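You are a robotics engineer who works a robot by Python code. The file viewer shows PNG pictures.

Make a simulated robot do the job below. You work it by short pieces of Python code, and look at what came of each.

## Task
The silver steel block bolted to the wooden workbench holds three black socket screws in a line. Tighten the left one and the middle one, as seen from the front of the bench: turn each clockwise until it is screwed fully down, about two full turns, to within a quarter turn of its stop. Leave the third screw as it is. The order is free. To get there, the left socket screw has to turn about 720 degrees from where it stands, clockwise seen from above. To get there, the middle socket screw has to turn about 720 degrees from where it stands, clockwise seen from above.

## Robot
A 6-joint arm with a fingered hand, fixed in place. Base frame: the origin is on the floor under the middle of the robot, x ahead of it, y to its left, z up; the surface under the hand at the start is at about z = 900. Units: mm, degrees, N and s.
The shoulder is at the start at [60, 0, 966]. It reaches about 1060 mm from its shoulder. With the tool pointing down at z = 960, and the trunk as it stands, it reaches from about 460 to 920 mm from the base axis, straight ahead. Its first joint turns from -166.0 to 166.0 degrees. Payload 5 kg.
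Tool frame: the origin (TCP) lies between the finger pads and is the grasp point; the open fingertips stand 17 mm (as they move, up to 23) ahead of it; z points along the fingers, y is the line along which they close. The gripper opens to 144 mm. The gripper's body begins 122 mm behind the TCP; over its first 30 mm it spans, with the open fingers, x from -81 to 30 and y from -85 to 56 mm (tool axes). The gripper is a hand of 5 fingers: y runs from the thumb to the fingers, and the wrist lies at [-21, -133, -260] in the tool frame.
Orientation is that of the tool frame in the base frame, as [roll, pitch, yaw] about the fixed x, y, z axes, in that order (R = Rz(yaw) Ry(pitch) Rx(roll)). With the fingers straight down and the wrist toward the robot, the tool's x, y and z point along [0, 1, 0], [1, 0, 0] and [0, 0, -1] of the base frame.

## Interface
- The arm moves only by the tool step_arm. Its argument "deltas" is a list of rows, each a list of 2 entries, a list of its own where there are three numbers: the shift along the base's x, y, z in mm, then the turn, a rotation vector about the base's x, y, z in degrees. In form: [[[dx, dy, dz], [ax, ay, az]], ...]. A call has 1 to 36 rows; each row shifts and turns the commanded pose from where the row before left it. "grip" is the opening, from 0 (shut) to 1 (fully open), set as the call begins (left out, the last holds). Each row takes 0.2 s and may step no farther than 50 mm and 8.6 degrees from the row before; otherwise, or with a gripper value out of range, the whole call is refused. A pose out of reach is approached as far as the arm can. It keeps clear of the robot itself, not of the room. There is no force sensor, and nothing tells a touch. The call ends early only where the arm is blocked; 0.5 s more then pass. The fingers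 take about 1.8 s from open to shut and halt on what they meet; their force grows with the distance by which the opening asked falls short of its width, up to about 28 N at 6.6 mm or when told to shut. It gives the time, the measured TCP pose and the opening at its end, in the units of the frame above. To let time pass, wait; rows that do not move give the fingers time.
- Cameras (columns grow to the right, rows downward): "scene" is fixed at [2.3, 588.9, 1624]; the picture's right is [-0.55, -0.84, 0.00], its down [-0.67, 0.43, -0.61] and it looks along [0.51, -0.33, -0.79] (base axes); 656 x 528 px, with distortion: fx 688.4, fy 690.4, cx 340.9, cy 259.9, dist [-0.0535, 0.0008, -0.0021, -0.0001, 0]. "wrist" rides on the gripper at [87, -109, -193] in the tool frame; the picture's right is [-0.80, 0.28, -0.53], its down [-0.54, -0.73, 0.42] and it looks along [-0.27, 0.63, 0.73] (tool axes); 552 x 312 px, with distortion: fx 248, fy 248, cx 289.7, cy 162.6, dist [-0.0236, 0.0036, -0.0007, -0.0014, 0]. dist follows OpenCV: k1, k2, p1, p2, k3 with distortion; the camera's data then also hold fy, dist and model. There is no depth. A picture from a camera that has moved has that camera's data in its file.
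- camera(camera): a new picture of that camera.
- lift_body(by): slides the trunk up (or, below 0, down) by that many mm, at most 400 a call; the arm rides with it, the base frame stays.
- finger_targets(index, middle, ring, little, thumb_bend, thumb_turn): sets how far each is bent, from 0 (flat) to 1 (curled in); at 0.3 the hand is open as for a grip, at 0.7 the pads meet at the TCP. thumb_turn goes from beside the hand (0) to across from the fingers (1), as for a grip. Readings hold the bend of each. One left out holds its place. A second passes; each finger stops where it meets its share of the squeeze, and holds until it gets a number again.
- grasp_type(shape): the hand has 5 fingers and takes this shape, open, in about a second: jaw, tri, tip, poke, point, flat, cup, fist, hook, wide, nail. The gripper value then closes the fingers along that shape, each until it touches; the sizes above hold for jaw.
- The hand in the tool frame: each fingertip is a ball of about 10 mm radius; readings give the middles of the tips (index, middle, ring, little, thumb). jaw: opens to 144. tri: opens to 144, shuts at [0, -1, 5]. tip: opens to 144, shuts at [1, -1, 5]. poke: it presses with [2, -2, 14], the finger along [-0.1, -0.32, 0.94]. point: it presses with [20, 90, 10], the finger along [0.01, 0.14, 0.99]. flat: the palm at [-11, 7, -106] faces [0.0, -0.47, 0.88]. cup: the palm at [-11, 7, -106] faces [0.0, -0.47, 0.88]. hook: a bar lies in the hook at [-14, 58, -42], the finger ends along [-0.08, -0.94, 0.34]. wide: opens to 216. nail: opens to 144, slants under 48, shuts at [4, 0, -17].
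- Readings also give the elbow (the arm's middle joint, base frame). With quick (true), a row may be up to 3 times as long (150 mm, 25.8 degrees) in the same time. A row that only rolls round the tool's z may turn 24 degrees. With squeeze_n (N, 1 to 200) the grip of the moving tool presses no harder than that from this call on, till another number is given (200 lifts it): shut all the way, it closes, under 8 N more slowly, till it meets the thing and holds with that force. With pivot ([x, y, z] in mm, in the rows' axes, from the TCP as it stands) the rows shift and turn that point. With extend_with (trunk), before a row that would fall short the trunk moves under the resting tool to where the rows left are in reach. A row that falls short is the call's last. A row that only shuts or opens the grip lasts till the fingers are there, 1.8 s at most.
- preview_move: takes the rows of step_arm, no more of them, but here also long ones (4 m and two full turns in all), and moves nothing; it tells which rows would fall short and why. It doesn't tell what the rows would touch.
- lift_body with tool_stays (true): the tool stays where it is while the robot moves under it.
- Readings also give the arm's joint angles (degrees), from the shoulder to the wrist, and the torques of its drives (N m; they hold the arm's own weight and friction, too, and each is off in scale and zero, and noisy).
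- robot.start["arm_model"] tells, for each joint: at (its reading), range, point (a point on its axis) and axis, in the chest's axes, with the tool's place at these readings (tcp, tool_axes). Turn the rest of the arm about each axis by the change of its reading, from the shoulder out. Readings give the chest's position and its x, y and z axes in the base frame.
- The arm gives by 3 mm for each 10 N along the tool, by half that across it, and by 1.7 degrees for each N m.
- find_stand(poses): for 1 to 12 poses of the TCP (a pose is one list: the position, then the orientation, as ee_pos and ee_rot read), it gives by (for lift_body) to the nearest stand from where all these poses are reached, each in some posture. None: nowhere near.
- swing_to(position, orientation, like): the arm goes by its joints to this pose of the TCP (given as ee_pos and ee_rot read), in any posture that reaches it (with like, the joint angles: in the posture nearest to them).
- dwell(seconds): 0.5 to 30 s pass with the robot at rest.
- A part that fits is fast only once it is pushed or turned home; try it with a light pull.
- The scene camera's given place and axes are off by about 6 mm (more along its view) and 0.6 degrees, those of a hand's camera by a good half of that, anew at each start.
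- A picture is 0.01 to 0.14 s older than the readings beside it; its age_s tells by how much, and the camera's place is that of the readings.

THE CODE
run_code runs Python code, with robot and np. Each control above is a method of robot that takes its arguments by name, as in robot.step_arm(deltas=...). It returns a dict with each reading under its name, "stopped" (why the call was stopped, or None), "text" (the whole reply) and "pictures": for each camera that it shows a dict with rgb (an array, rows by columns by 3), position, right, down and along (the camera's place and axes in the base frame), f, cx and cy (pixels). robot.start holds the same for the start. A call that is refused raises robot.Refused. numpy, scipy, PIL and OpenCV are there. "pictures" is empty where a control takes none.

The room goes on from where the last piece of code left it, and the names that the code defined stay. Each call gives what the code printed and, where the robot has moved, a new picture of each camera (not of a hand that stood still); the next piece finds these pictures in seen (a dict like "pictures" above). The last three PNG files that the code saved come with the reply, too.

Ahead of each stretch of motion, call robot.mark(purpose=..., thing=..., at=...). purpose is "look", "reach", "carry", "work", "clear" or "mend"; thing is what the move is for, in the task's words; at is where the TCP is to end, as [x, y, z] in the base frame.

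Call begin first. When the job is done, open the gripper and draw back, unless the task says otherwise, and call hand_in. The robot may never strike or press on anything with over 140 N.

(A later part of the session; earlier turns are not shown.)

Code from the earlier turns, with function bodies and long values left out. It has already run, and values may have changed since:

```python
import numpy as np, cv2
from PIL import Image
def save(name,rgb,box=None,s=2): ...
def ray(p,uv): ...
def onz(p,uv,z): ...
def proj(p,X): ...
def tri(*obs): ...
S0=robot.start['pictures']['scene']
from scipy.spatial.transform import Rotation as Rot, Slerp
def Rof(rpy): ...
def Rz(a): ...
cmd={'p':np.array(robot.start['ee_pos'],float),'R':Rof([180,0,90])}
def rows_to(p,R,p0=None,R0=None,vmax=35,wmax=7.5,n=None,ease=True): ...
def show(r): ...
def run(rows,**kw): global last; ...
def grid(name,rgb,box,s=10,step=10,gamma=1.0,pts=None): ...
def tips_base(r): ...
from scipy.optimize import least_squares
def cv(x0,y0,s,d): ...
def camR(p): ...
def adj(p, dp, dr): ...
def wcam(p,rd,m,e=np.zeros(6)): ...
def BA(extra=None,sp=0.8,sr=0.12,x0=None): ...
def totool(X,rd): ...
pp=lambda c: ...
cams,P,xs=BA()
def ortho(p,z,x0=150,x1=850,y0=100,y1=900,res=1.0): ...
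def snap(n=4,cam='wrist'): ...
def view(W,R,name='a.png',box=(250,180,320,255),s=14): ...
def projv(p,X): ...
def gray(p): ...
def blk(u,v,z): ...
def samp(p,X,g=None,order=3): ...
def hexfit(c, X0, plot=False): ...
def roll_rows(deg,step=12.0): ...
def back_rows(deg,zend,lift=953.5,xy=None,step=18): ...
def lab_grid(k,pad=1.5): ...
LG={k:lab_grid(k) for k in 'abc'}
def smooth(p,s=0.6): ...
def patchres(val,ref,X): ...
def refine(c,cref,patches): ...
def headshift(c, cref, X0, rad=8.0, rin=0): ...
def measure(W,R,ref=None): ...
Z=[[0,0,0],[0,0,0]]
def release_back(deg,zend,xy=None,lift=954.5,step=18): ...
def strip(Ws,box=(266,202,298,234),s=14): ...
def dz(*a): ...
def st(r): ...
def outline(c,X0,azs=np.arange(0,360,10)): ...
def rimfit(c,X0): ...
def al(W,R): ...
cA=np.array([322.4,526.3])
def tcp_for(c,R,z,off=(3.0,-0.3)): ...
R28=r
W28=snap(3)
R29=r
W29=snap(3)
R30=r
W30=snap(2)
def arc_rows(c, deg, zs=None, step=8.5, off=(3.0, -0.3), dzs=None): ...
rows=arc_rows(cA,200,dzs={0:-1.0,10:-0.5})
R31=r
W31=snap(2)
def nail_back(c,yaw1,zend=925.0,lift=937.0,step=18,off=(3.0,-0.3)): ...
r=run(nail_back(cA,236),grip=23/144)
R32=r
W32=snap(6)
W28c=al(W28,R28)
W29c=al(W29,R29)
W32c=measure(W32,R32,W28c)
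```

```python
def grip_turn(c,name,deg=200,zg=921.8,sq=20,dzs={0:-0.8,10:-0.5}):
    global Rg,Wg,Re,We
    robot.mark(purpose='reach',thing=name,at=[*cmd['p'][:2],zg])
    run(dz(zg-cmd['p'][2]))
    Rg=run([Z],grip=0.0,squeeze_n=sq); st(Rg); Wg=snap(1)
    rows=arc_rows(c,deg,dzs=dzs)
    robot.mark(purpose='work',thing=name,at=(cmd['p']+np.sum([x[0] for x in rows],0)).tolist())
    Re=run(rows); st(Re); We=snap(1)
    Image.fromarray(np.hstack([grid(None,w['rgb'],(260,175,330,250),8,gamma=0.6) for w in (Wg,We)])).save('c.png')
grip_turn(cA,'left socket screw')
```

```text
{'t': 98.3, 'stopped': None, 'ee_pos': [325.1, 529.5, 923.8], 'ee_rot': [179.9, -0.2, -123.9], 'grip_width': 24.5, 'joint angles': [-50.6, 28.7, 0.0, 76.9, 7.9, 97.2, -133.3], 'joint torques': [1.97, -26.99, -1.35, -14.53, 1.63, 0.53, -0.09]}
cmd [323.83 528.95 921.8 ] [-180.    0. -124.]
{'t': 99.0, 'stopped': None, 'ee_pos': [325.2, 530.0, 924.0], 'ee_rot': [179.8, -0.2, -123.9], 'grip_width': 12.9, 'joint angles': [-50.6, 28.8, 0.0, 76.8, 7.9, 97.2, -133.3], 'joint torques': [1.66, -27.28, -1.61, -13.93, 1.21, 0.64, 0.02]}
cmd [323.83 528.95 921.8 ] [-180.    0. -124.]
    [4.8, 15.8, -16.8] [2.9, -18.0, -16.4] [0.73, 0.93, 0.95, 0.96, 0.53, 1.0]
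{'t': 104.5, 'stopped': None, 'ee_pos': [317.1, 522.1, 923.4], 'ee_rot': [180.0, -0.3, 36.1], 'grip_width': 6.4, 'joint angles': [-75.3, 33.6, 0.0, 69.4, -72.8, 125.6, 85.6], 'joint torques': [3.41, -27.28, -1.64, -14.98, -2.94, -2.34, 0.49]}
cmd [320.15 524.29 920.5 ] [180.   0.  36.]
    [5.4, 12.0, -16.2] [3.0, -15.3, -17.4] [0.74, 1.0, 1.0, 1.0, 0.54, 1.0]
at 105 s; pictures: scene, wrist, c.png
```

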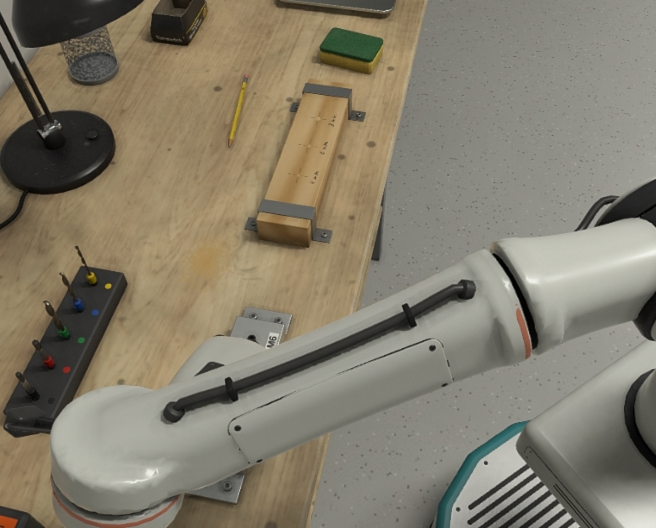

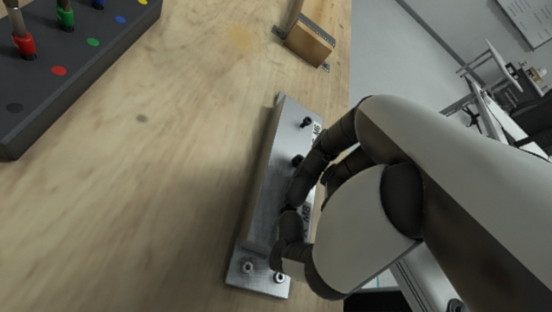

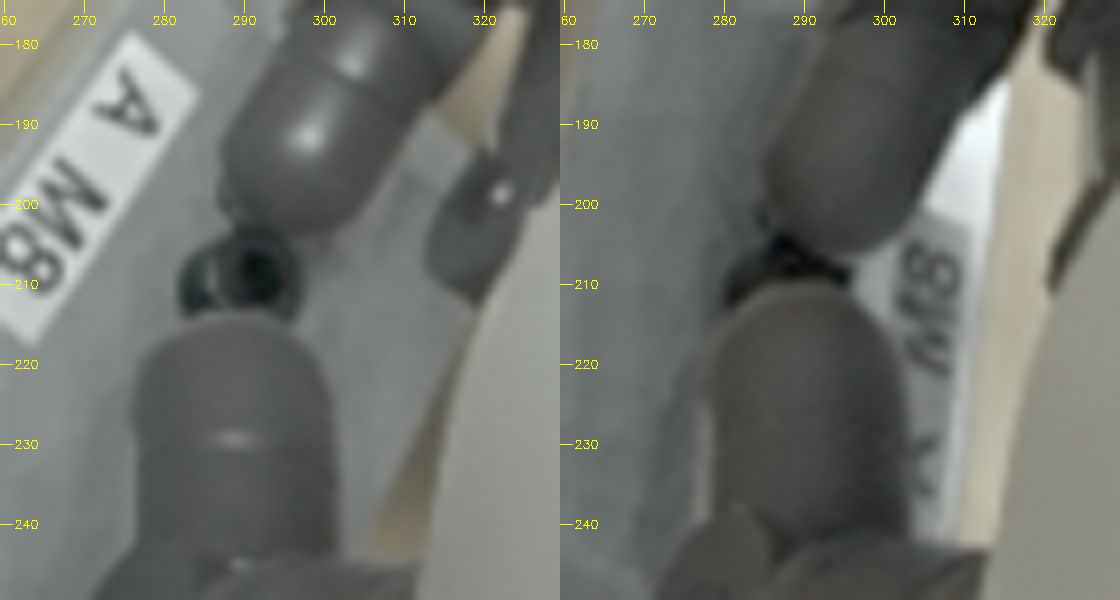

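```python
def release(c_next,name,name_next=None,yaw=236,zend=925.0):
    robot.mark(purpose='clear',thing=name,at=(cmd['p']+[0,0,16]).tolist())
    r=run([Z],grip=19/144); st(r)
    robot.mark(purpose='reach',thing=name_next or name,at=tcp_for(c_next,Rof([180,0,yaw]),zend).tolist())
    r=run(nail_back(c_next,yaw,zend),grip=23/144); st(r); return r
R33=release(cA,'left socket screw'); W33=snap(6)
W33c=measure(W33,R33,W28c)
print('rim A',rimfit(W33c,P['A']),hexfit(W33c,P['A']))
strip([W28,W32,W33],box=(275,194,307,226))
```

```text
{'t': 106.0, 'stopped': None, 'ee_pos': [321.2, 526.6, 922.7], 'ee_rot': [179.7, -0.4, 36.0], 'grip_width': 22.0, 'joint angles': [-75.3, 34.1, 0.0, 68.7, -73.3, 126.1, 85.3], 'joint torques': [2.31, -27.72, -1.63, -12.83, -2.07, -0.16, 0.07]}
cmd [320.15 524.29 920.5 ] [180.   0.  36.]
    [4.3, 19.5, -16.9] [3.0, -23.2, -18.1] [0.73, 0.94, 0.96, 0.98, 0.48, 1.0]
{'t': 110.2, 'stopped': None, 'ee_pos': [323.2, 528.6, 924.3], 'ee_rot': [179.9, -0.1, -123.7], 'grip_width': 21.9, 'joint angles': [-50.4, 28.6, 0.0, 77.0, 7.9, 97.3, -133.7], 'joint torques': [0.28, -29.51, -1.61, -15.78, 2.31, 1.2, 0.21]}
cmd [323.83 528.95 925.  ] [-180.    0. -124.]
    [3.9, 21.1, -16.3] [3.0, -23.2, -18.1] [0.72, 0.93, 0.95, 0.96, 0.49, 1.0]
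align [ 0.24 -0.32 -0.11  0.17 -0.2   0.09] 3.04
A drop,side: whole (1.55, -0.3) socket (1.09, -0.26) rim (1.62, -0.29) hex 47.1 0.26 [322.6  525.36]
B drop,side: whole (0.53, 0.04) socket (1.16, 0.48) rim (0.32, 0.02) hex 42.4 0.1 [358.81 487.53]
rim A [2.78 5.53 8.09] {'ang': np.float64(47.1), 'contrast': np.float64(0.26), 'xy': array([322.6 , 525.36]), 'size': np.float64(2.8), 'blur': np.float64(0.62)}
at 110 s; pictures: scene, wrist, b.png
```

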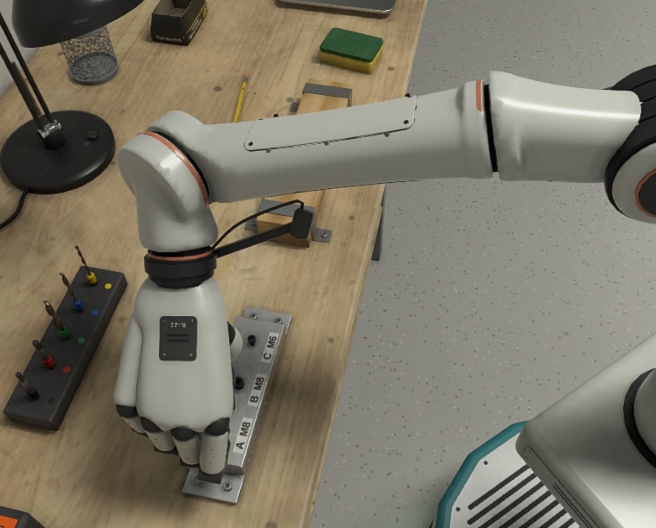

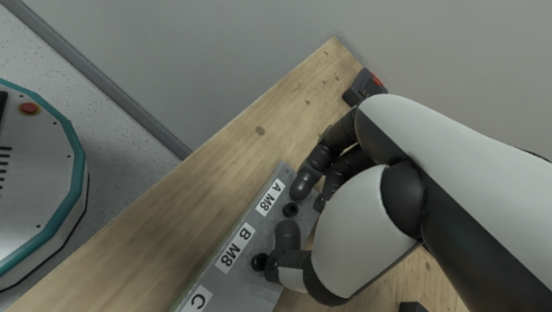

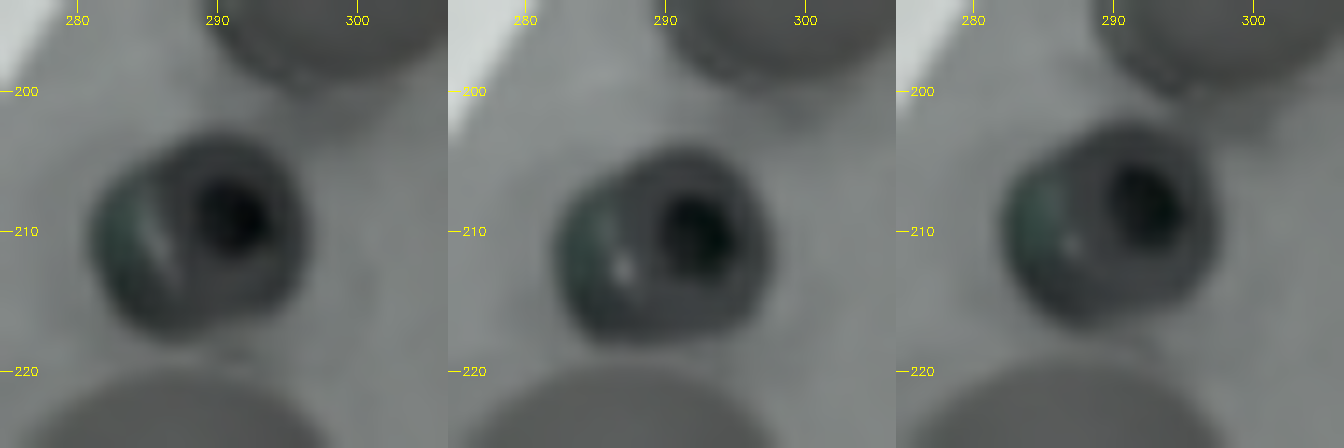

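```python
grip_turn(cA,'left socket screw',deg=135,sq=22,dzs={0:-0.8})
R34=release(cA,'left socket screw'); W34=snap(6)
W34c=measure(W34,R34,W28c)
print('rim A',rimfit(W34c,P['A']),hexfit(W34c,P['A']))
measure(W34,R34,W33c)
strip([W32,W33,W34],box=(275,194,307,226))
```

```text
{'t': 110.7, 'stopped': None, 'ee_pos': [323.8, 528.7, 923.7], 'ee_rot': [179.8, 0.1, -123.8], 'grip_width': 23.1, 'joint angles': [-50.5, 28.5, 0.0, 77.2, 8.1, 97.0, -133.7], 'joint torques': [0.53, -27.03, -1.55, -13.3, 1.9, 1.03, 0.11]}
cmd [323.83 528.95 921.8 ] [-180.    0. -124.]
{'t': 111.4, 'stopped': None, 'ee_pos': [323.8, 528.9, 923.6], 'ee_rot': [179.7, 0.0, -123.8], 'grip_width': 12.5, 'joint angles': [-50.5, 28.5, 0.0, 77.2, 8.2, 97.1, -133.6], 'joint torques': [1.83, -27.3, -1.54, -13.44, 1.17, 0.64, 0.08]}
cmd [323.83 528.95 921.8 ] [-180.    0. -124.]
    [3.5, 15.0, -15.5] [2.7, -16.6, -16.8] [0.74, 0.93, 0.95, 0.96, 0.53, 1.0]
{'t': 115.3, 'stopped': None, 'ee_pos': [325.8, 520.2, 924.7], 'ee_rot': [180.0, -0.2, 100.8], 'grip_width': 4.6, 'joint angles': [-73.7, 9.8, 0.0, 103.1, -58.3, 65.0, 65.5], 'joint torques': [-4.96, -20.76, -1.64, -19.34, -0.67, -3.05, 0.65]}
cmd [323.27 523.41 921.  ] [-180.    0.  101.]
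    [5.3, 11.4, -16.5] [-3.6, -14.1, -18.6] [0.75, 1.0, 1.0, 1.0, 0.53, 1.0]
{'t': 116.8, 'stopped': None, 'ee_pos': [323.5, 525.0, 924.0], 'ee_rot': [179.7, -0.1, 101.0], 'grip_width': 23.4, 'joint angles': [-74.2, 10.3, 0.0, 102.5, -58.5, 65.4, 65.5], 'joint torques': [0.86, -21.56, -1.73, -14.69, -1.8, -0.76, 0.13]}
cmd [323.27 523.41 921.  ] [-180.    0.  101.]
    [4.1, 22.4, -16.5] [6.1, -23.3, -18.4] [0.72, 0.94, 0.96, 0.97, 0.49, 1.0]
{'t': 120.3, 'stopped': None, 'ee_pos': [326.3, 529.4, 925.6], 'ee_rot': [-179.9, 0.1, -124.1], 'grip_width': 22.6, 'joint angles': [-50.6, 28.5, 0.0, 77.0, 7.9, 96.8, -133.1], 'joint torques': [0.98, -30.76, -1.69, -15.4, 2.39, 1.4, 0.19]}
cmd [323.83 528.95 925.  ] [ 180.    0. -124.]
    [2.9, 22.6, -16.6] [2.6, -23.4, -18.1] [0.72, 0.93, 0.95, 0.96, 0.49, 1.0]
align [-1.12 -0.4   0.58  0.02 -0.09  0.05] 2.66
A drop,side: whole (1.63, -0.18) socket (1.5, -0.48) rim (1.58, -0.18) hex 16.4 0.17 [322.81 525.42]
B drop,side: whole (0.24, -0.04) socket (0.41, -0.16) rim (0.21, -0.04) hex 13.7 0.04 [361.28 488.61]
rim A [2.92 5.52 8.25] {'ang': np.float64(16.4), 'contrast': np.float64(0.17), 'xy': array([322.81, 525.42]), 'size': np.float64(2.83), 'blur': np.float64(0.7)}
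align [-1.11 -0.42  0.62 -0.11  0.01  0.04] 2.5
A drop,side: whole (0.07, 0.06) socket (0.14, -0.35) rim (-0.01, 0.05) hex 16.4 0.17 [322.84 525.4 ]
B drop,side: whole (-0.26, -0.13) socket (-1.83, -0.87) rim (-0.13, -0.08) hex 13.8 0.04 [361.31 488.57]
at 120 s; pictures: scene, wrist, c.png, b.png
```

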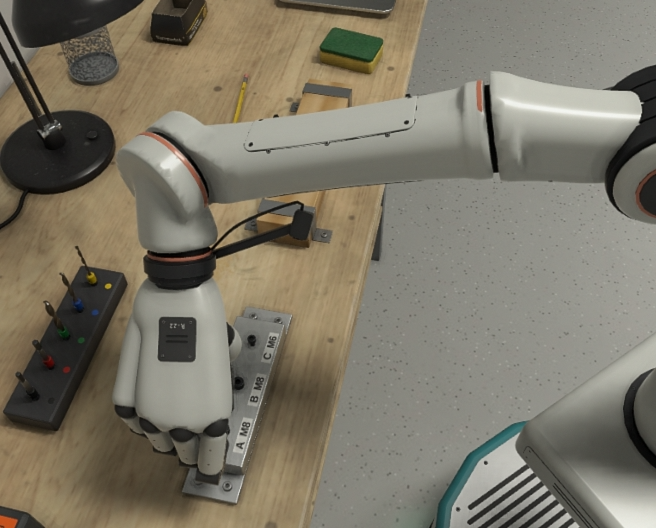

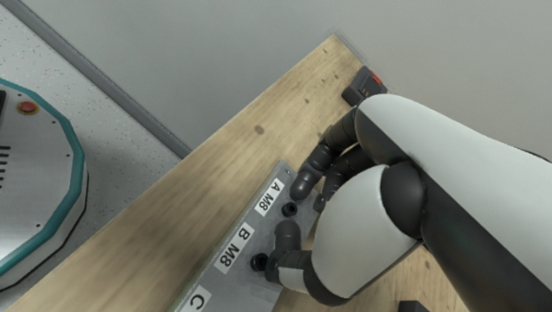

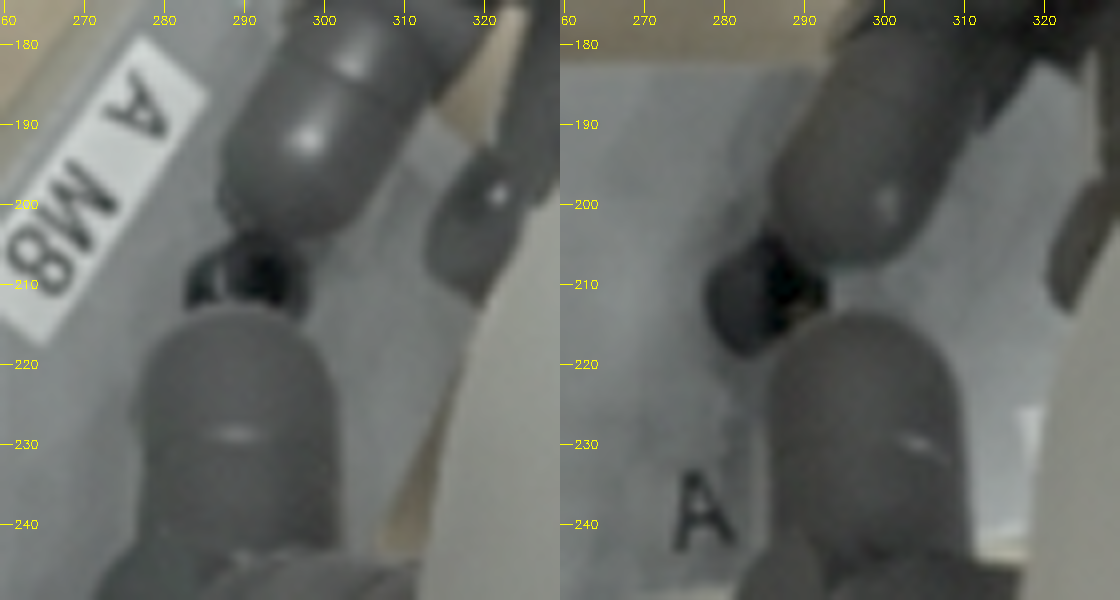

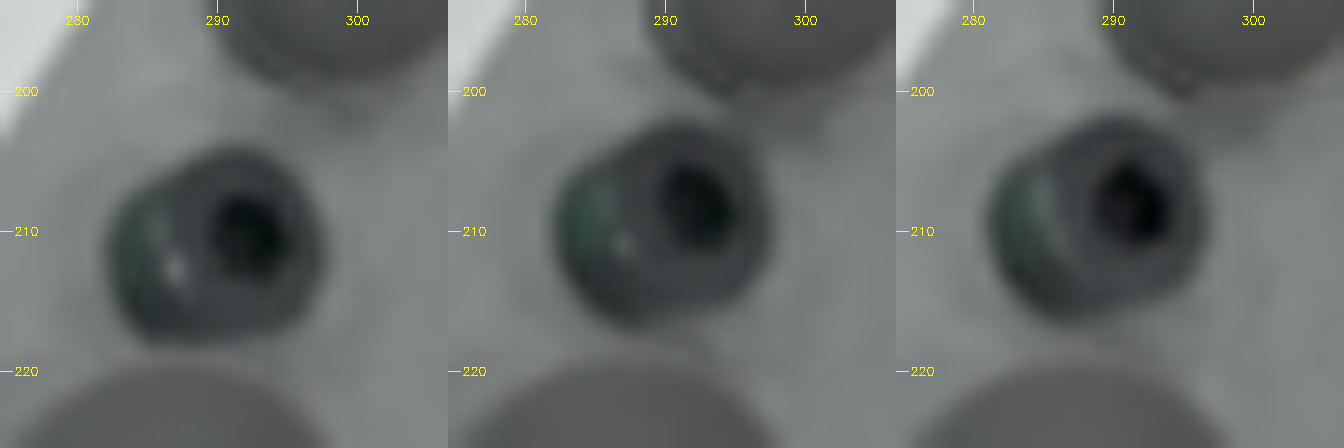

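```python
def backx(W,R,uv,x):
    c=wcam(W,R,xs[6:12]); o,d=ray(c,uv); Rt=Rof(R['ee_rot']); o=Rt.inv().apply(o-np.array(R['ee_pos'])); d=Rt.inv().apply(d)
    return o+d*(x-o[0])/d[0]
a=grid(None,W29['rgb'],(245,150,355,312),6,gamma=0.55); b=grid(None,W30['rgb'],(245,150,355,312),6,gamma=0.55)
Image.fromarray(np.hstack([a,b])).save('a.png')
c=wcam(W29,R29,xs[6:12]); Rt=Rof(R29['ee_rot'])
def tpx(X): return proj(c,np.array(R29['ee_pos'])+Rt.apply(np.array(X,float)))
for X in ([2.7,-22.7,-18],[2.7,-45,-28],[2.7,-50,-31],[2.7,-55,-33],[15,-50,-31],[15,-45,-28],[4,22,-17],[4,40,-24],[4,45,-26],[14,42,-25]): print(X,tpx(X))
```

```text
[2.7, -22.7, -18] [[287.66 232.63]]
[2.7, -45, -28] [[286.08 256.74]]
[2.7, -50, -31] [[286.23 262.79]]
[2.7, -55, -33] [[285.64 269.35]]
[15, -50, -31] [[272.33 255.26]]
[15, -45, -28] [[272.59 249.31]]
[4, 22, -17] [[299.81 189.41]]
[4, 40, -24] [[308.76 172.13]]
[4, 45, -26] [[311.2  167.47]]
[14, 42, -25] [[301.79 164.56]]
at 120 s; pictures: a.png
```

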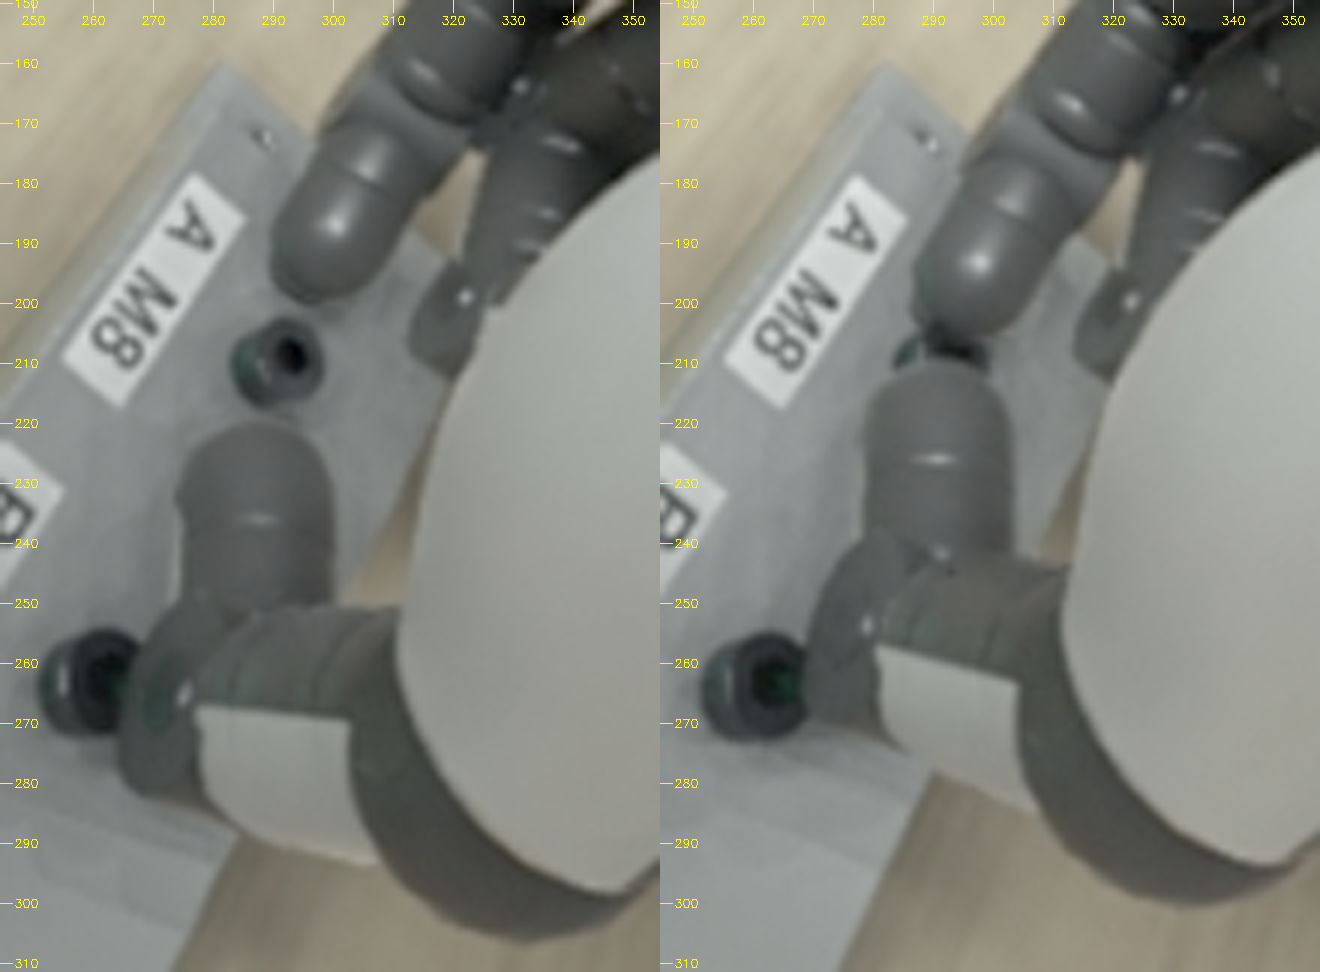

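```python
cB=cA+(P['B']-P['A'])[:2]
YB=202; RB=Rof([180,0,YB]); tp=tcp_for(cB,RB,925.0); d=tp-cmd['p']
fr=[0,.06,.2,.26,.26,.17,.05,0]; zz=[8,6,1,0,0,-1,-6,-8]
rows=[[[d[0]*f,d[1]*f,z],[0,0,(YB-236)*f*0.96+(YB-236)*0.04/8]] for f,z in zip(fr,zz)]
print(rows[3])
print(robot.preview_move(deltas=rows+[[[0,0,-4],[0,0,0]]]+[[[0,0,0],[0,0,-20]]]*9+[[[0,0,0],[0,0,-4]]]*3)['text'])
robot.mark(purpose='reach',thing='middle socket screw',at=tp.tolist())
r=run(rows); st(r); print(r['text'].split('\n')[-4:])
R40=r; W40=snap(6); view(W40,R40,box=(230,150,345,300),s=7);
```

```text
[[np.float64(10.479617183821201), np.float64(-10.431477395931141), 0], [0, 0, -8.6564]]
every row is in reach
fingertips at the last pose, as now bent (base frame): [[371.0, 468.0, 937.0], [352.0, 493.0, 988.0], [328.0, 493.0, 1000.0], [311.0, 491.0, 1008.0], [363.0, 513.0, 939.0]]
Traceback (most recent call last):
  File "code51", line 9, in <module>
    r=run(rows); st(r); print(r['text'].split('\n')[-4:])
  File "code3", line 21, in run
    r=robot.step_arm(deltas=rows,**kw)
Refused: row 4 steps farther than a row can; nothing moved
at 120 s; pictures: scene, wrist
```

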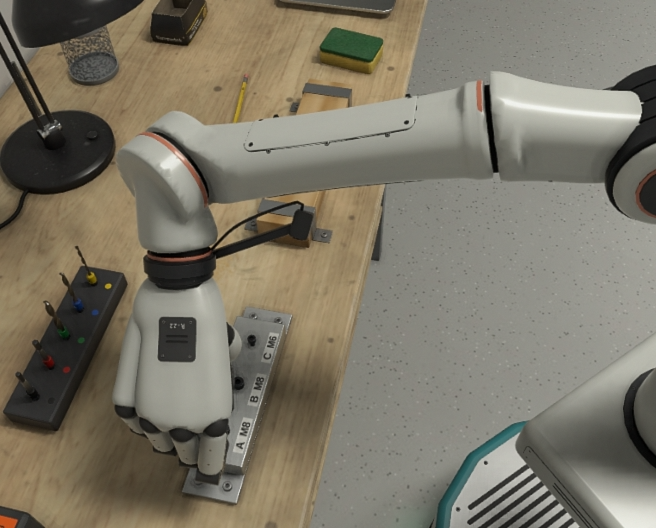

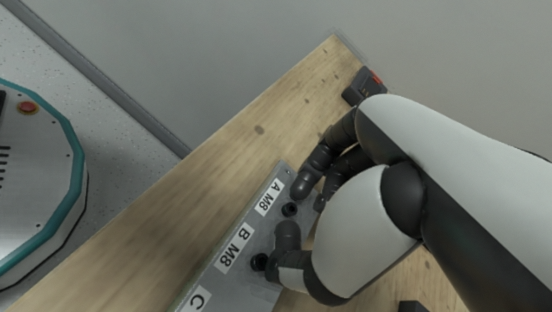

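```python
fr=[0,.05,.22,.25,.25,.18,.05,0]; zz=[9,6,1,0,0,-1,-7,-8]
rows=[[[float(d[0]*f),float(d[1]*f),z],[0,0,(YB-236)*f]] for f,z in zip(fr,zz)]
robot.mark(purpose='reach',thing='middle socket screw',at=tp.tolist())
r=run(rows); st(r); print([l for l in r['text'].split('\n') if 'allow' in l])
R40=r; W40=snap(6); view(W40,R40,box=(230,150,345,300),s=7);
```

```text
{'t': 122.3, 'stopped': None, 'ee_pos': [364.9, 489.9, 926.3], 'ee_rot': [-179.8, -0.1, -157.9], 'grip_width': 22.6, 'joint angles': [-44.8, 15.5, 0.0, 95.3, 20.2, 70.7, -104.4], 'joint torques': [0.91, -25.88, -1.66, -16.62, 2.44, 0.46, 0.09]}
cmd [364.14 488.83 925.  ] [-180.    0. -158.]
    [2.9, 22.6, -16.6] [2.6, -23.4, -18.1] [0.72, 0.93, 0.95, 0.96, 0.49, 1.0]
["joints allow a turn about the tool's z of: [50.0, -60.0]"]
tips px [300.18 187.45 287.07 230.89] tips z [942.83 944.49]
at 122 s; pictures: scene, wrist, a.png
```

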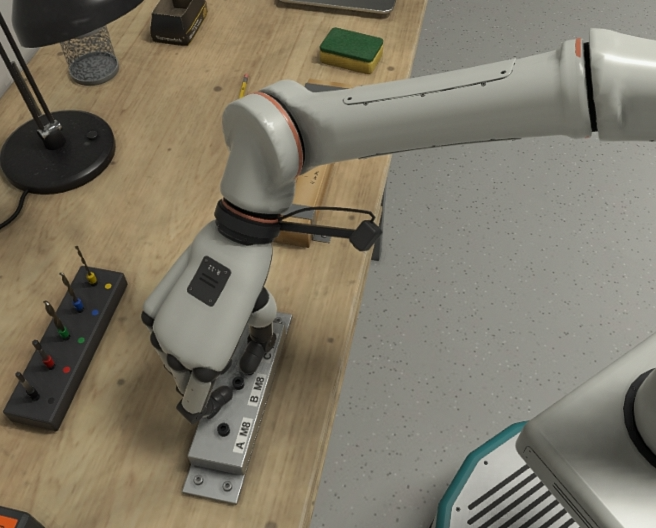

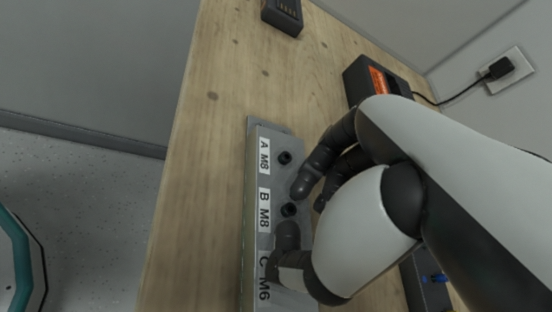

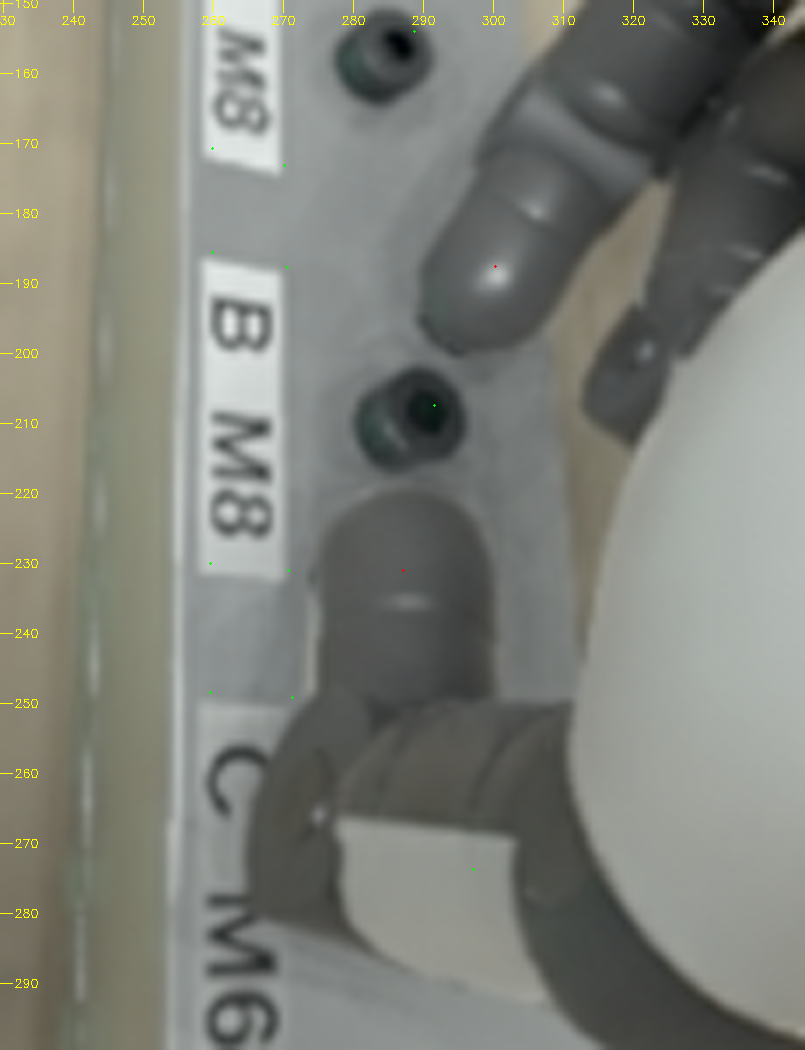

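```python
AM=robot.start['arm_model']; q0=np.array(AM['at']); pts=np.array(AM['point']); axs=np.array(AM['axis'])
def fk(q):
    R=np.eye(3); t=np.zeros(3)
    for i in range(7):
        if np.linalg.norm(axs[i])<.5: continue
        Ri=Rot.from_rotvec(axs[i]/np.linalg.norm(axs[i])*(q[i]-q0[i]),degrees=True).as_matrix()
        t=t+R@(pts[i]-Ri@pts[i]); R=R@Ri
    return R@np.array(AM['tcp'])+t,R@np.array(AM['tool_axes']).T
def ik(p,R,q,chest=np.array([0,2,966.])):
    idx=[0,1,3,4,5,6]
    def f(x):
        qq=q.copy(); qq[idx]=x; P_,R_=fk(qq)
        return np.r_[P_+chest-p,Rot.from_matrix(R_@R.as_matrix().T).as_rotvec()*300]
    s=least_squares(f,q[idx]); qq=q.copy(); qq[idx]=s.x; return qq,s.cost
def path(c,y0,y1,z=922,dzc=0,q=None):
    q=np.array(R40['joint angles']) if q is None else q; out=[]
    for y in np.arange(y0,y1-1,-4.):
        R=Rof([180,0,y]); q,cst=ik(tcp_for(c,R,z),R,q,np.array([0,2,966.+dzc])); out.append(np.r_[y,q,cst])
    return np.array(out)
for nm,c,dzc in (('A',cA,0),('B',cB,0),('B-80',cB,-80),('B+80',cB,80)):
    o=path(c,202,18,dzc=dzc); rate=np.abs(np.diff(o[:,1:8],axis=0)).max(0)/4
    print(nm,'min',o[:,1:8].min(0),'max',o[:,1:8].max(0),'rate',rate,o[:,8].max())
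print(path(cB,202,18)[::3])
print(robot.preview_move(deltas=arc_rows(cB,182))['text'])
S40=snap(6,'scene'); S40c=dict(cams['S'],rgb=S40['rgb'])
for k in 'AB': print(k,'scene',headshift(S40c,cams['S'],P[k]),headshift(S40c,cams['S'],P[k],4.6),rimfit(S40c,P[k]),rimfit(cams['S'],P[k]),hexfit(S40c,P[k]))
Image.fromarray(np.hstack([grid(None,w['rgb'],(200,365,260,445),10,gamma=0.6) for w in (S0,S40)])).save('b.png')
```

```text
A min [-76.74   3.85   0.    57.54 -79.62  33.1  -98.21] max [-50.81  41.32   0.   110.69  22.94 145.03  85.4 ] rate [0.3  0.4  0.   0.62 1.64 1.14 2.47] 2.904975790126754e-19
B min [ -71.85    1.54    0.     65.61  -74.73   32.7  -104.73] max [-44.85  36.32   0.   113.33  23.49 136.16  88.31] rate [0.31 0.38 0.   0.58 1.67 0.97 2.5 ] 5.111415111189559e-19
B-80 min [ -71.85   -1.55    0.     54.92  -95.54   45.79 -100.91] max [-44.85  36.04   0.   105.25  15.46 159.55  72.14] rate [0.31 0.42 0.   0.67 1.26 1.77 2.01] 1.4043222276105119e-18
B+80 min [ -71.85    7.17    0.     72.16  -64.48   19.58 -110.17] max [-44.84  39.3    0.   119.    34.25 121.49 101.56] rate [0.31 0.35 0.   0.55 2.69 0.92 3.58] 2.7137579385068703e-19
[[ 202.    -44.85   15.48    0.     96.17   21.     69.61 -104.73    0.  ]
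 [ 190.    -45.87   11.35    0.    101.55   23.31   59.1   -91.03    0.  ]
 [ 178.    -47.65    7.69    0.    106.12   22.64   49.05  -74.91    0.  ]
 [ 166.    -50.16    4.71    0.    109.69   17.09   40.21  -54.69    0.  ]
 [ 154.    -53.32    2.62    0.    112.11    4.37   34.13  -28.77    0.  ]
 [ 142.    -56.9     1.62    0.    113.24  -14.62   32.95    0.95    0.  ]
 [ 130.    -60.59    1.8     0.    113.04  -33.01   37.35   27.22    0.  ]
 [ 118.    -64.07    3.15    0.    111.5   -45.97   45.61   45.97    0.  ]
 [ 106.    -67.05    5.53    0.    108.72  -54.04   55.73   58.59    0.  ]
 [  94.    -69.34    8.75    0.    104.82  -59.04   66.52   67.35    0.  ]
 [  82.    -70.89   12.57    0.     99.99  -62.28   77.47   73.69    0.  ]
 [  70.    -71.69   16.81    0.     94.4   -64.61   88.37   78.45    0.  ]
 [  58.    -71.83   21.28    0.     88.22  -66.56   99.21   82.1     0.  ]
 [  46.    -71.38   25.85    0.     81.63  -68.51  110.06   84.87    0.  ]
 [  34.    -70.44   30.42    0.     74.79  -70.75  121.02   86.89    0.  ]
 [  22.    -69.1    34.88    0.     67.89  -73.59  132.29   88.11    0.  ]]
every row is in reach
fingertips at the last pose, as now bent (base frame): [[370.0, 467.0, 941.0], [346.0, 488.0, 992.0], [323.0, 484.0, 1004.0], [307.0, 479.0, 1012.0], [354.0, 510.0, 943.0]]
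A scene (2.28, -0.02) (1.96, -0.12) [3.17 6.08 8.46] [0.36 6.37 6.45] {'ang': np.float64(15.2), 'contrast': np.float64(0.27), 'xy': array([320.96, 527.43]), 'size': np.float64(2.87), 'blur': np.float64(0.3)}
B scene (-0.04, 0.65) (-0.12, -0.03) [-1.2   6.51  6.64] [0.55 6.33 6.67] {'ang': np.float64(4.0), 'contrast': np.float64(0.09), 'xy': array([360.81, 488.46]), 'size': np.float64(3.06), 'blur': np.float64(0.42)}
at 122 s; pictures: scene, wrist, b.png
```

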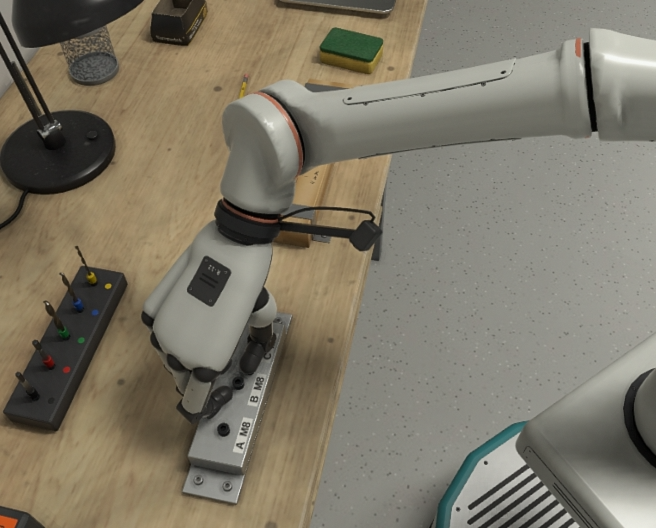

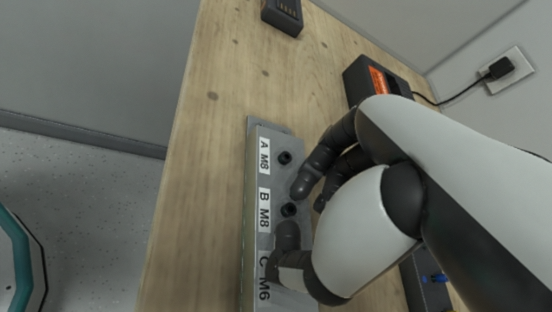

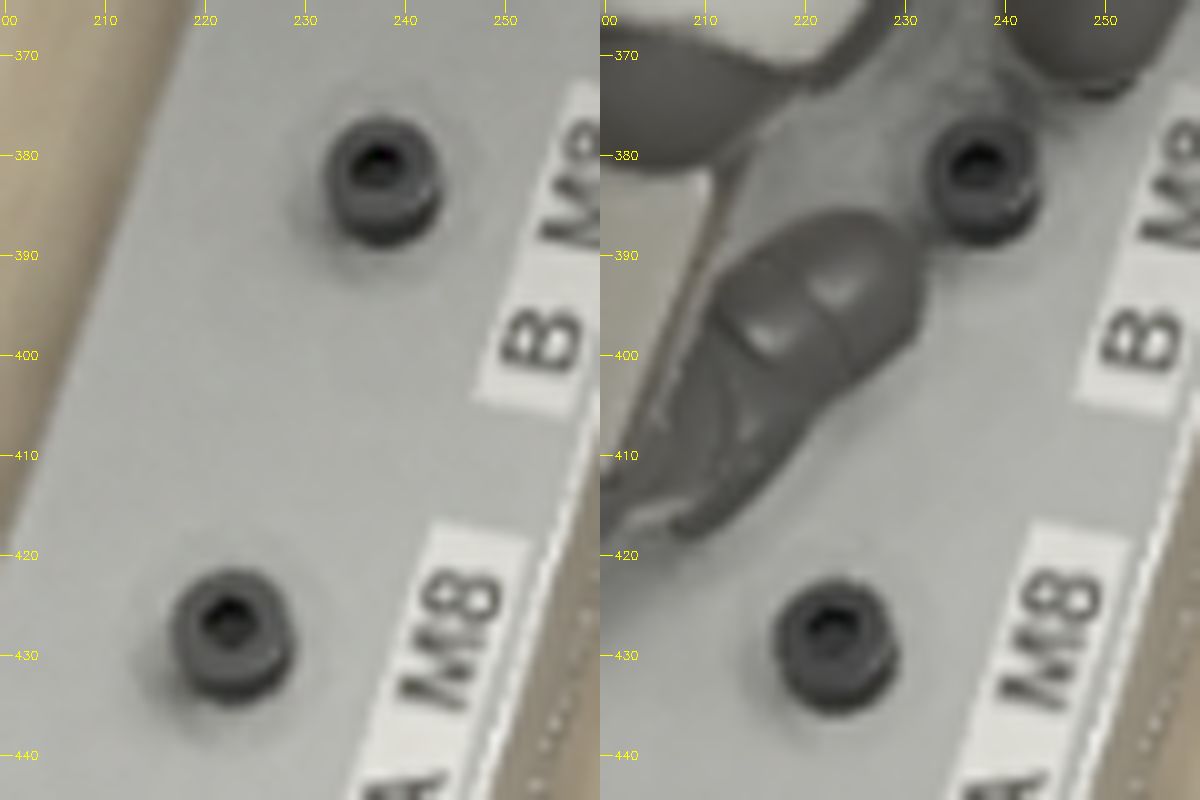

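```python
OFF=(2.3,-0.3)
def strokeB(deg=182,zg=921.8,sq=20,dzs={0:-0.8,10:-0.5},back=True):
    global Rg,Wg,Re,We
    name='middle socket screw'
    tp=tcp_for(cB,cmd['R'],zg,OFF)
    robot.mark(purpose='reach',thing=name,at=tp.tolist())
    run([[(tp-cmd['p']).tolist(),[0,0,0]]])
    Rg=run([Z],grip=0.0,squeeze_n=sq); st(Rg); Wg=snap(1)
    rows=[Z]+arc_rows(cB,deg,dzs=dzs,off=OFF)
    robot.mark(purpose='work',thing=name,at=(cmd['p']+np.sum([x[0] for x in rows],0)).tolist())
    Re=run(rows); st(Re); We=snap(1)
    Image.fromarray(np.hstack([grid(None,w['rgb'],(260,175,330,250),8,gamma=0.6) for w in (Wg,We)])).save('c.png')
def backB():
    name='middle socket screw'
    robot.mark(purpose='clear',thing=name,at=(cmd['p']+[0,0,16]).tolist())
    r=run([Z],grip=19/144); st(r)
    robot.mark(purpose='reach',thing=name,at=tcp_for(cB,RB,925,OFF).tolist())
    r=run(nail_back(cB,YB,925.0,off=OFF),grip=23/144); st(r); return r
LGab=[LG['a'],LG['b']]
W40c=refine(wcam(W40,R40,xs[6:12]),cams['W2'],LGab)[0]
def measB(r):
    W=snap(6); S=snap(4,'scene'); Sc=dict(cams['S'],rgb=S['rgb'])
    c,t,e=refine(wcam(W,r,xs[6:12]),W40c,LGab); print('align',t,round(e,2))
    for k,X in (('A',P['A']-[0,0,2.4]),('B',P['B'])):
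        h=hexfit(c,X); print(k,'whole',headshift(c,W40c,X),'socket',headshift(c,W40c,X,4.6),'rim',rimfit(c,X),'hex',h['ang'],h['contrast'],h['xy'])
    h=hexfit(Sc,P['B']); print('scene B socket',headshift(Sc,cams['S'],P['B'],4.6),'hex',h['ang'],h['contrast'],h['xy'])
    return W,c,S
h=hexfit(W40c,P['B']); print('B0 rim',rimfit(W40c,P['B']),h)
strokeB()
```

```text
B0 rim [-0.97  6.45  5.45] {'ang': np.float64(10.6), 'contrast': np.float64(0.18), 'xy': array([361.44, 489.16]), 'size': np.float64(3.02), 'blur': np.float64(0.53)}
{'t': 122.6, 'stopped': None, 'ee_pos': [366.0, 488.6, 924.2], 'ee_rot': [-179.9, 0.0, -157.9], 'grip_width': 23.2, 'joint angles': [-44.8, 15.4, 0.0, 95.7, 20.5, 70.3, -104.6], 'joint torques': [1.01, -24.29, -1.78, -15.64, 1.97, 0.37, 0.05]}
cmd [363.49 488.57 921.8 ] [-180.    0. -158.]
{'t': 124.3, 'stopped': None, 'ee_pos': [364.7, 490.1, 925.2], 'ee_rot': [-179.9, -0.2, -157.9], 'grip_width': 8.3, 'joint angles': [-44.8, 15.4, 0.0, 95.7, 20.7, 70.2, -104.5], 'joint torques': [1.87, -24.21, -2.03, -14.45, 1.09, 0.16, -0.04]}
cmd [363.49 488.57 921.8 ] [-180.    0. -158.]
    [4.9, 13.2, -16.7] [3.1, -15.4, -19.1] [0.74, 0.98, 0.99, 1.0, 0.53, 1.0]
{'t': 129.5, 'stopped': None, 'ee_pos': [358.6, 485.6, 923.9], 'ee_rot': [179.8, -0.2, 20.1], 'grip_width': 7.2, 'joint angles': [-69.0, 35.1, 0.0, 67.2, -74.4, 134.1, 88.5], 'joint torques': [3.23, -27.31, -1.73, -14.18, -2.15, -1.53, 0.39]}
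cmd [359.41 486.36 920.5 ] [180.   0.  20.]
    [5.6, 11.7, -17.5] [2.3, -14.1, -19.4] [0.74, 1.0, 1.0, 1.0, 0.53, 1.0]
at 130 s; pictures: scene, wrist, c.png
```

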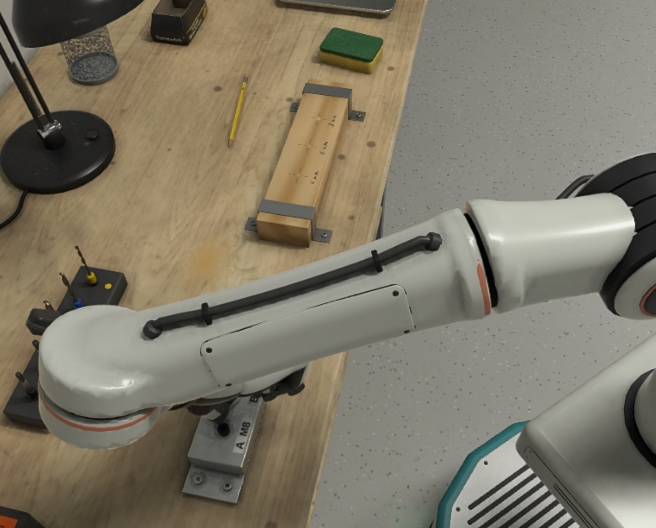

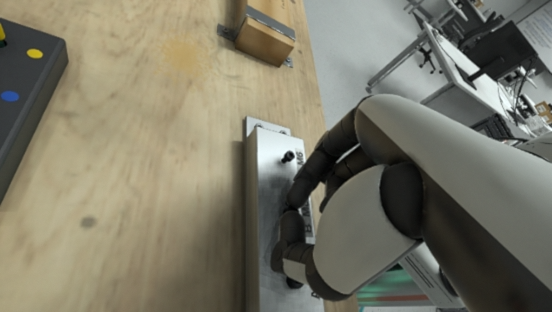

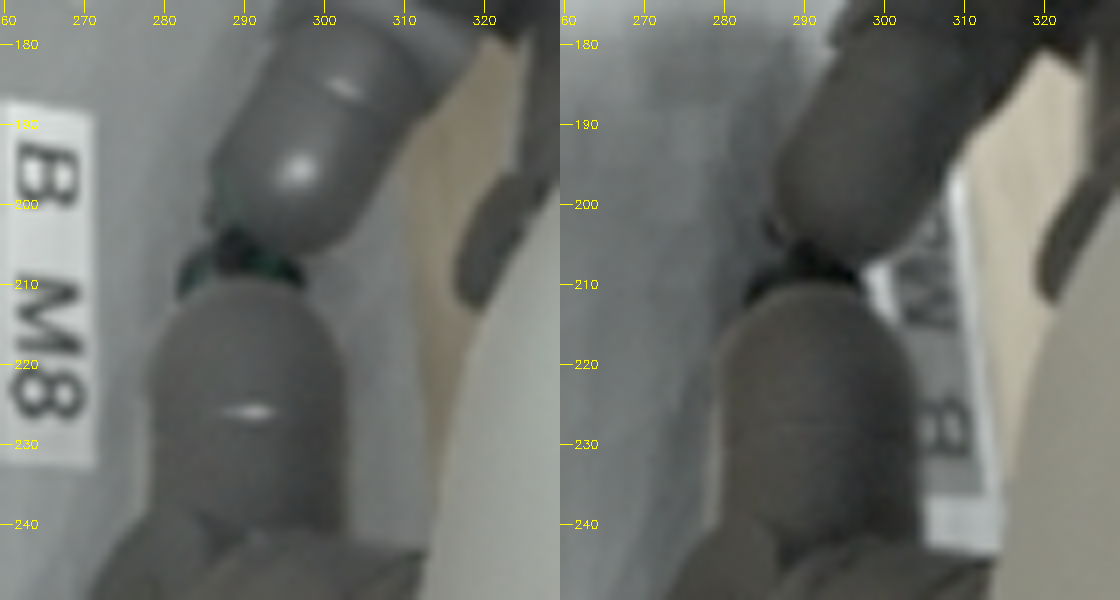

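```python
R41=backB(); W41,W41c,S41=measB(R41)
strip([W40,W41],box=(275,194,307,226))
```

```text
{'t': 131.0, 'stopped': None, 'ee_pos': [360.9, 486.9, 922.1], 'ee_rot': [179.8, -0.1, 20.1], 'grip_width': 20.4, 'joint angles': [-68.8, 35.4, 0.0, 66.8, -74.4, 134.2, 88.1], 'joint torques': [0.77, -28.56, -1.65, -13.09, -1.34, 0.13, 0.0]}
cmd [359.41 486.36 920.5 ] [180.   0.  20.]
    [3.5, 18.1, -18.0] [2.1, -22.3, -18.7] [0.73, 1.0, 1.0, 1.0, 0.48, 1.0]
{'t': 135.1, 'stopped': None, 'ee_pos': [364.1, 488.3, 926.3], 'ee_rot': [-180.0, -0.1, -158.0], 'grip_width': 24.2, 'joint angles': [-44.8, 15.1, 0.0, 95.8, 20.5, 70.3, -104.4], 'joint torques': [0.66, -25.64, -1.8, -16.62, 2.16, 0.62, 0.07]}
cmd [363.49 488.57 925.  ] [ 180.    0. -158.]
    [3.0, 23.2, -15.1] [3.0, -22.0, -17.3] [0.72, 0.93, 0.95, 0.96, 0.49, 1.0]
align [ 0.15 -2.61  1.82  0.07 -2.57 -1.13] 7.38
A whole (0.17, 0.04) socket (0.26, 0.2) rim [-0.3   6.42  5.68] hex 8.7 0.01 [321.86 528.32]
B whole (0.45, 0.05) socket (0.22, 0.18) rim [-0.32  6.45  5.91] hex 38.1 0.23 [361.44 488.57]
scene B socket (0.57, -0.29) hex 45.6 0.19 [360.49 488.44]
at 135 s; pictures: scene, wrist, b.png
```

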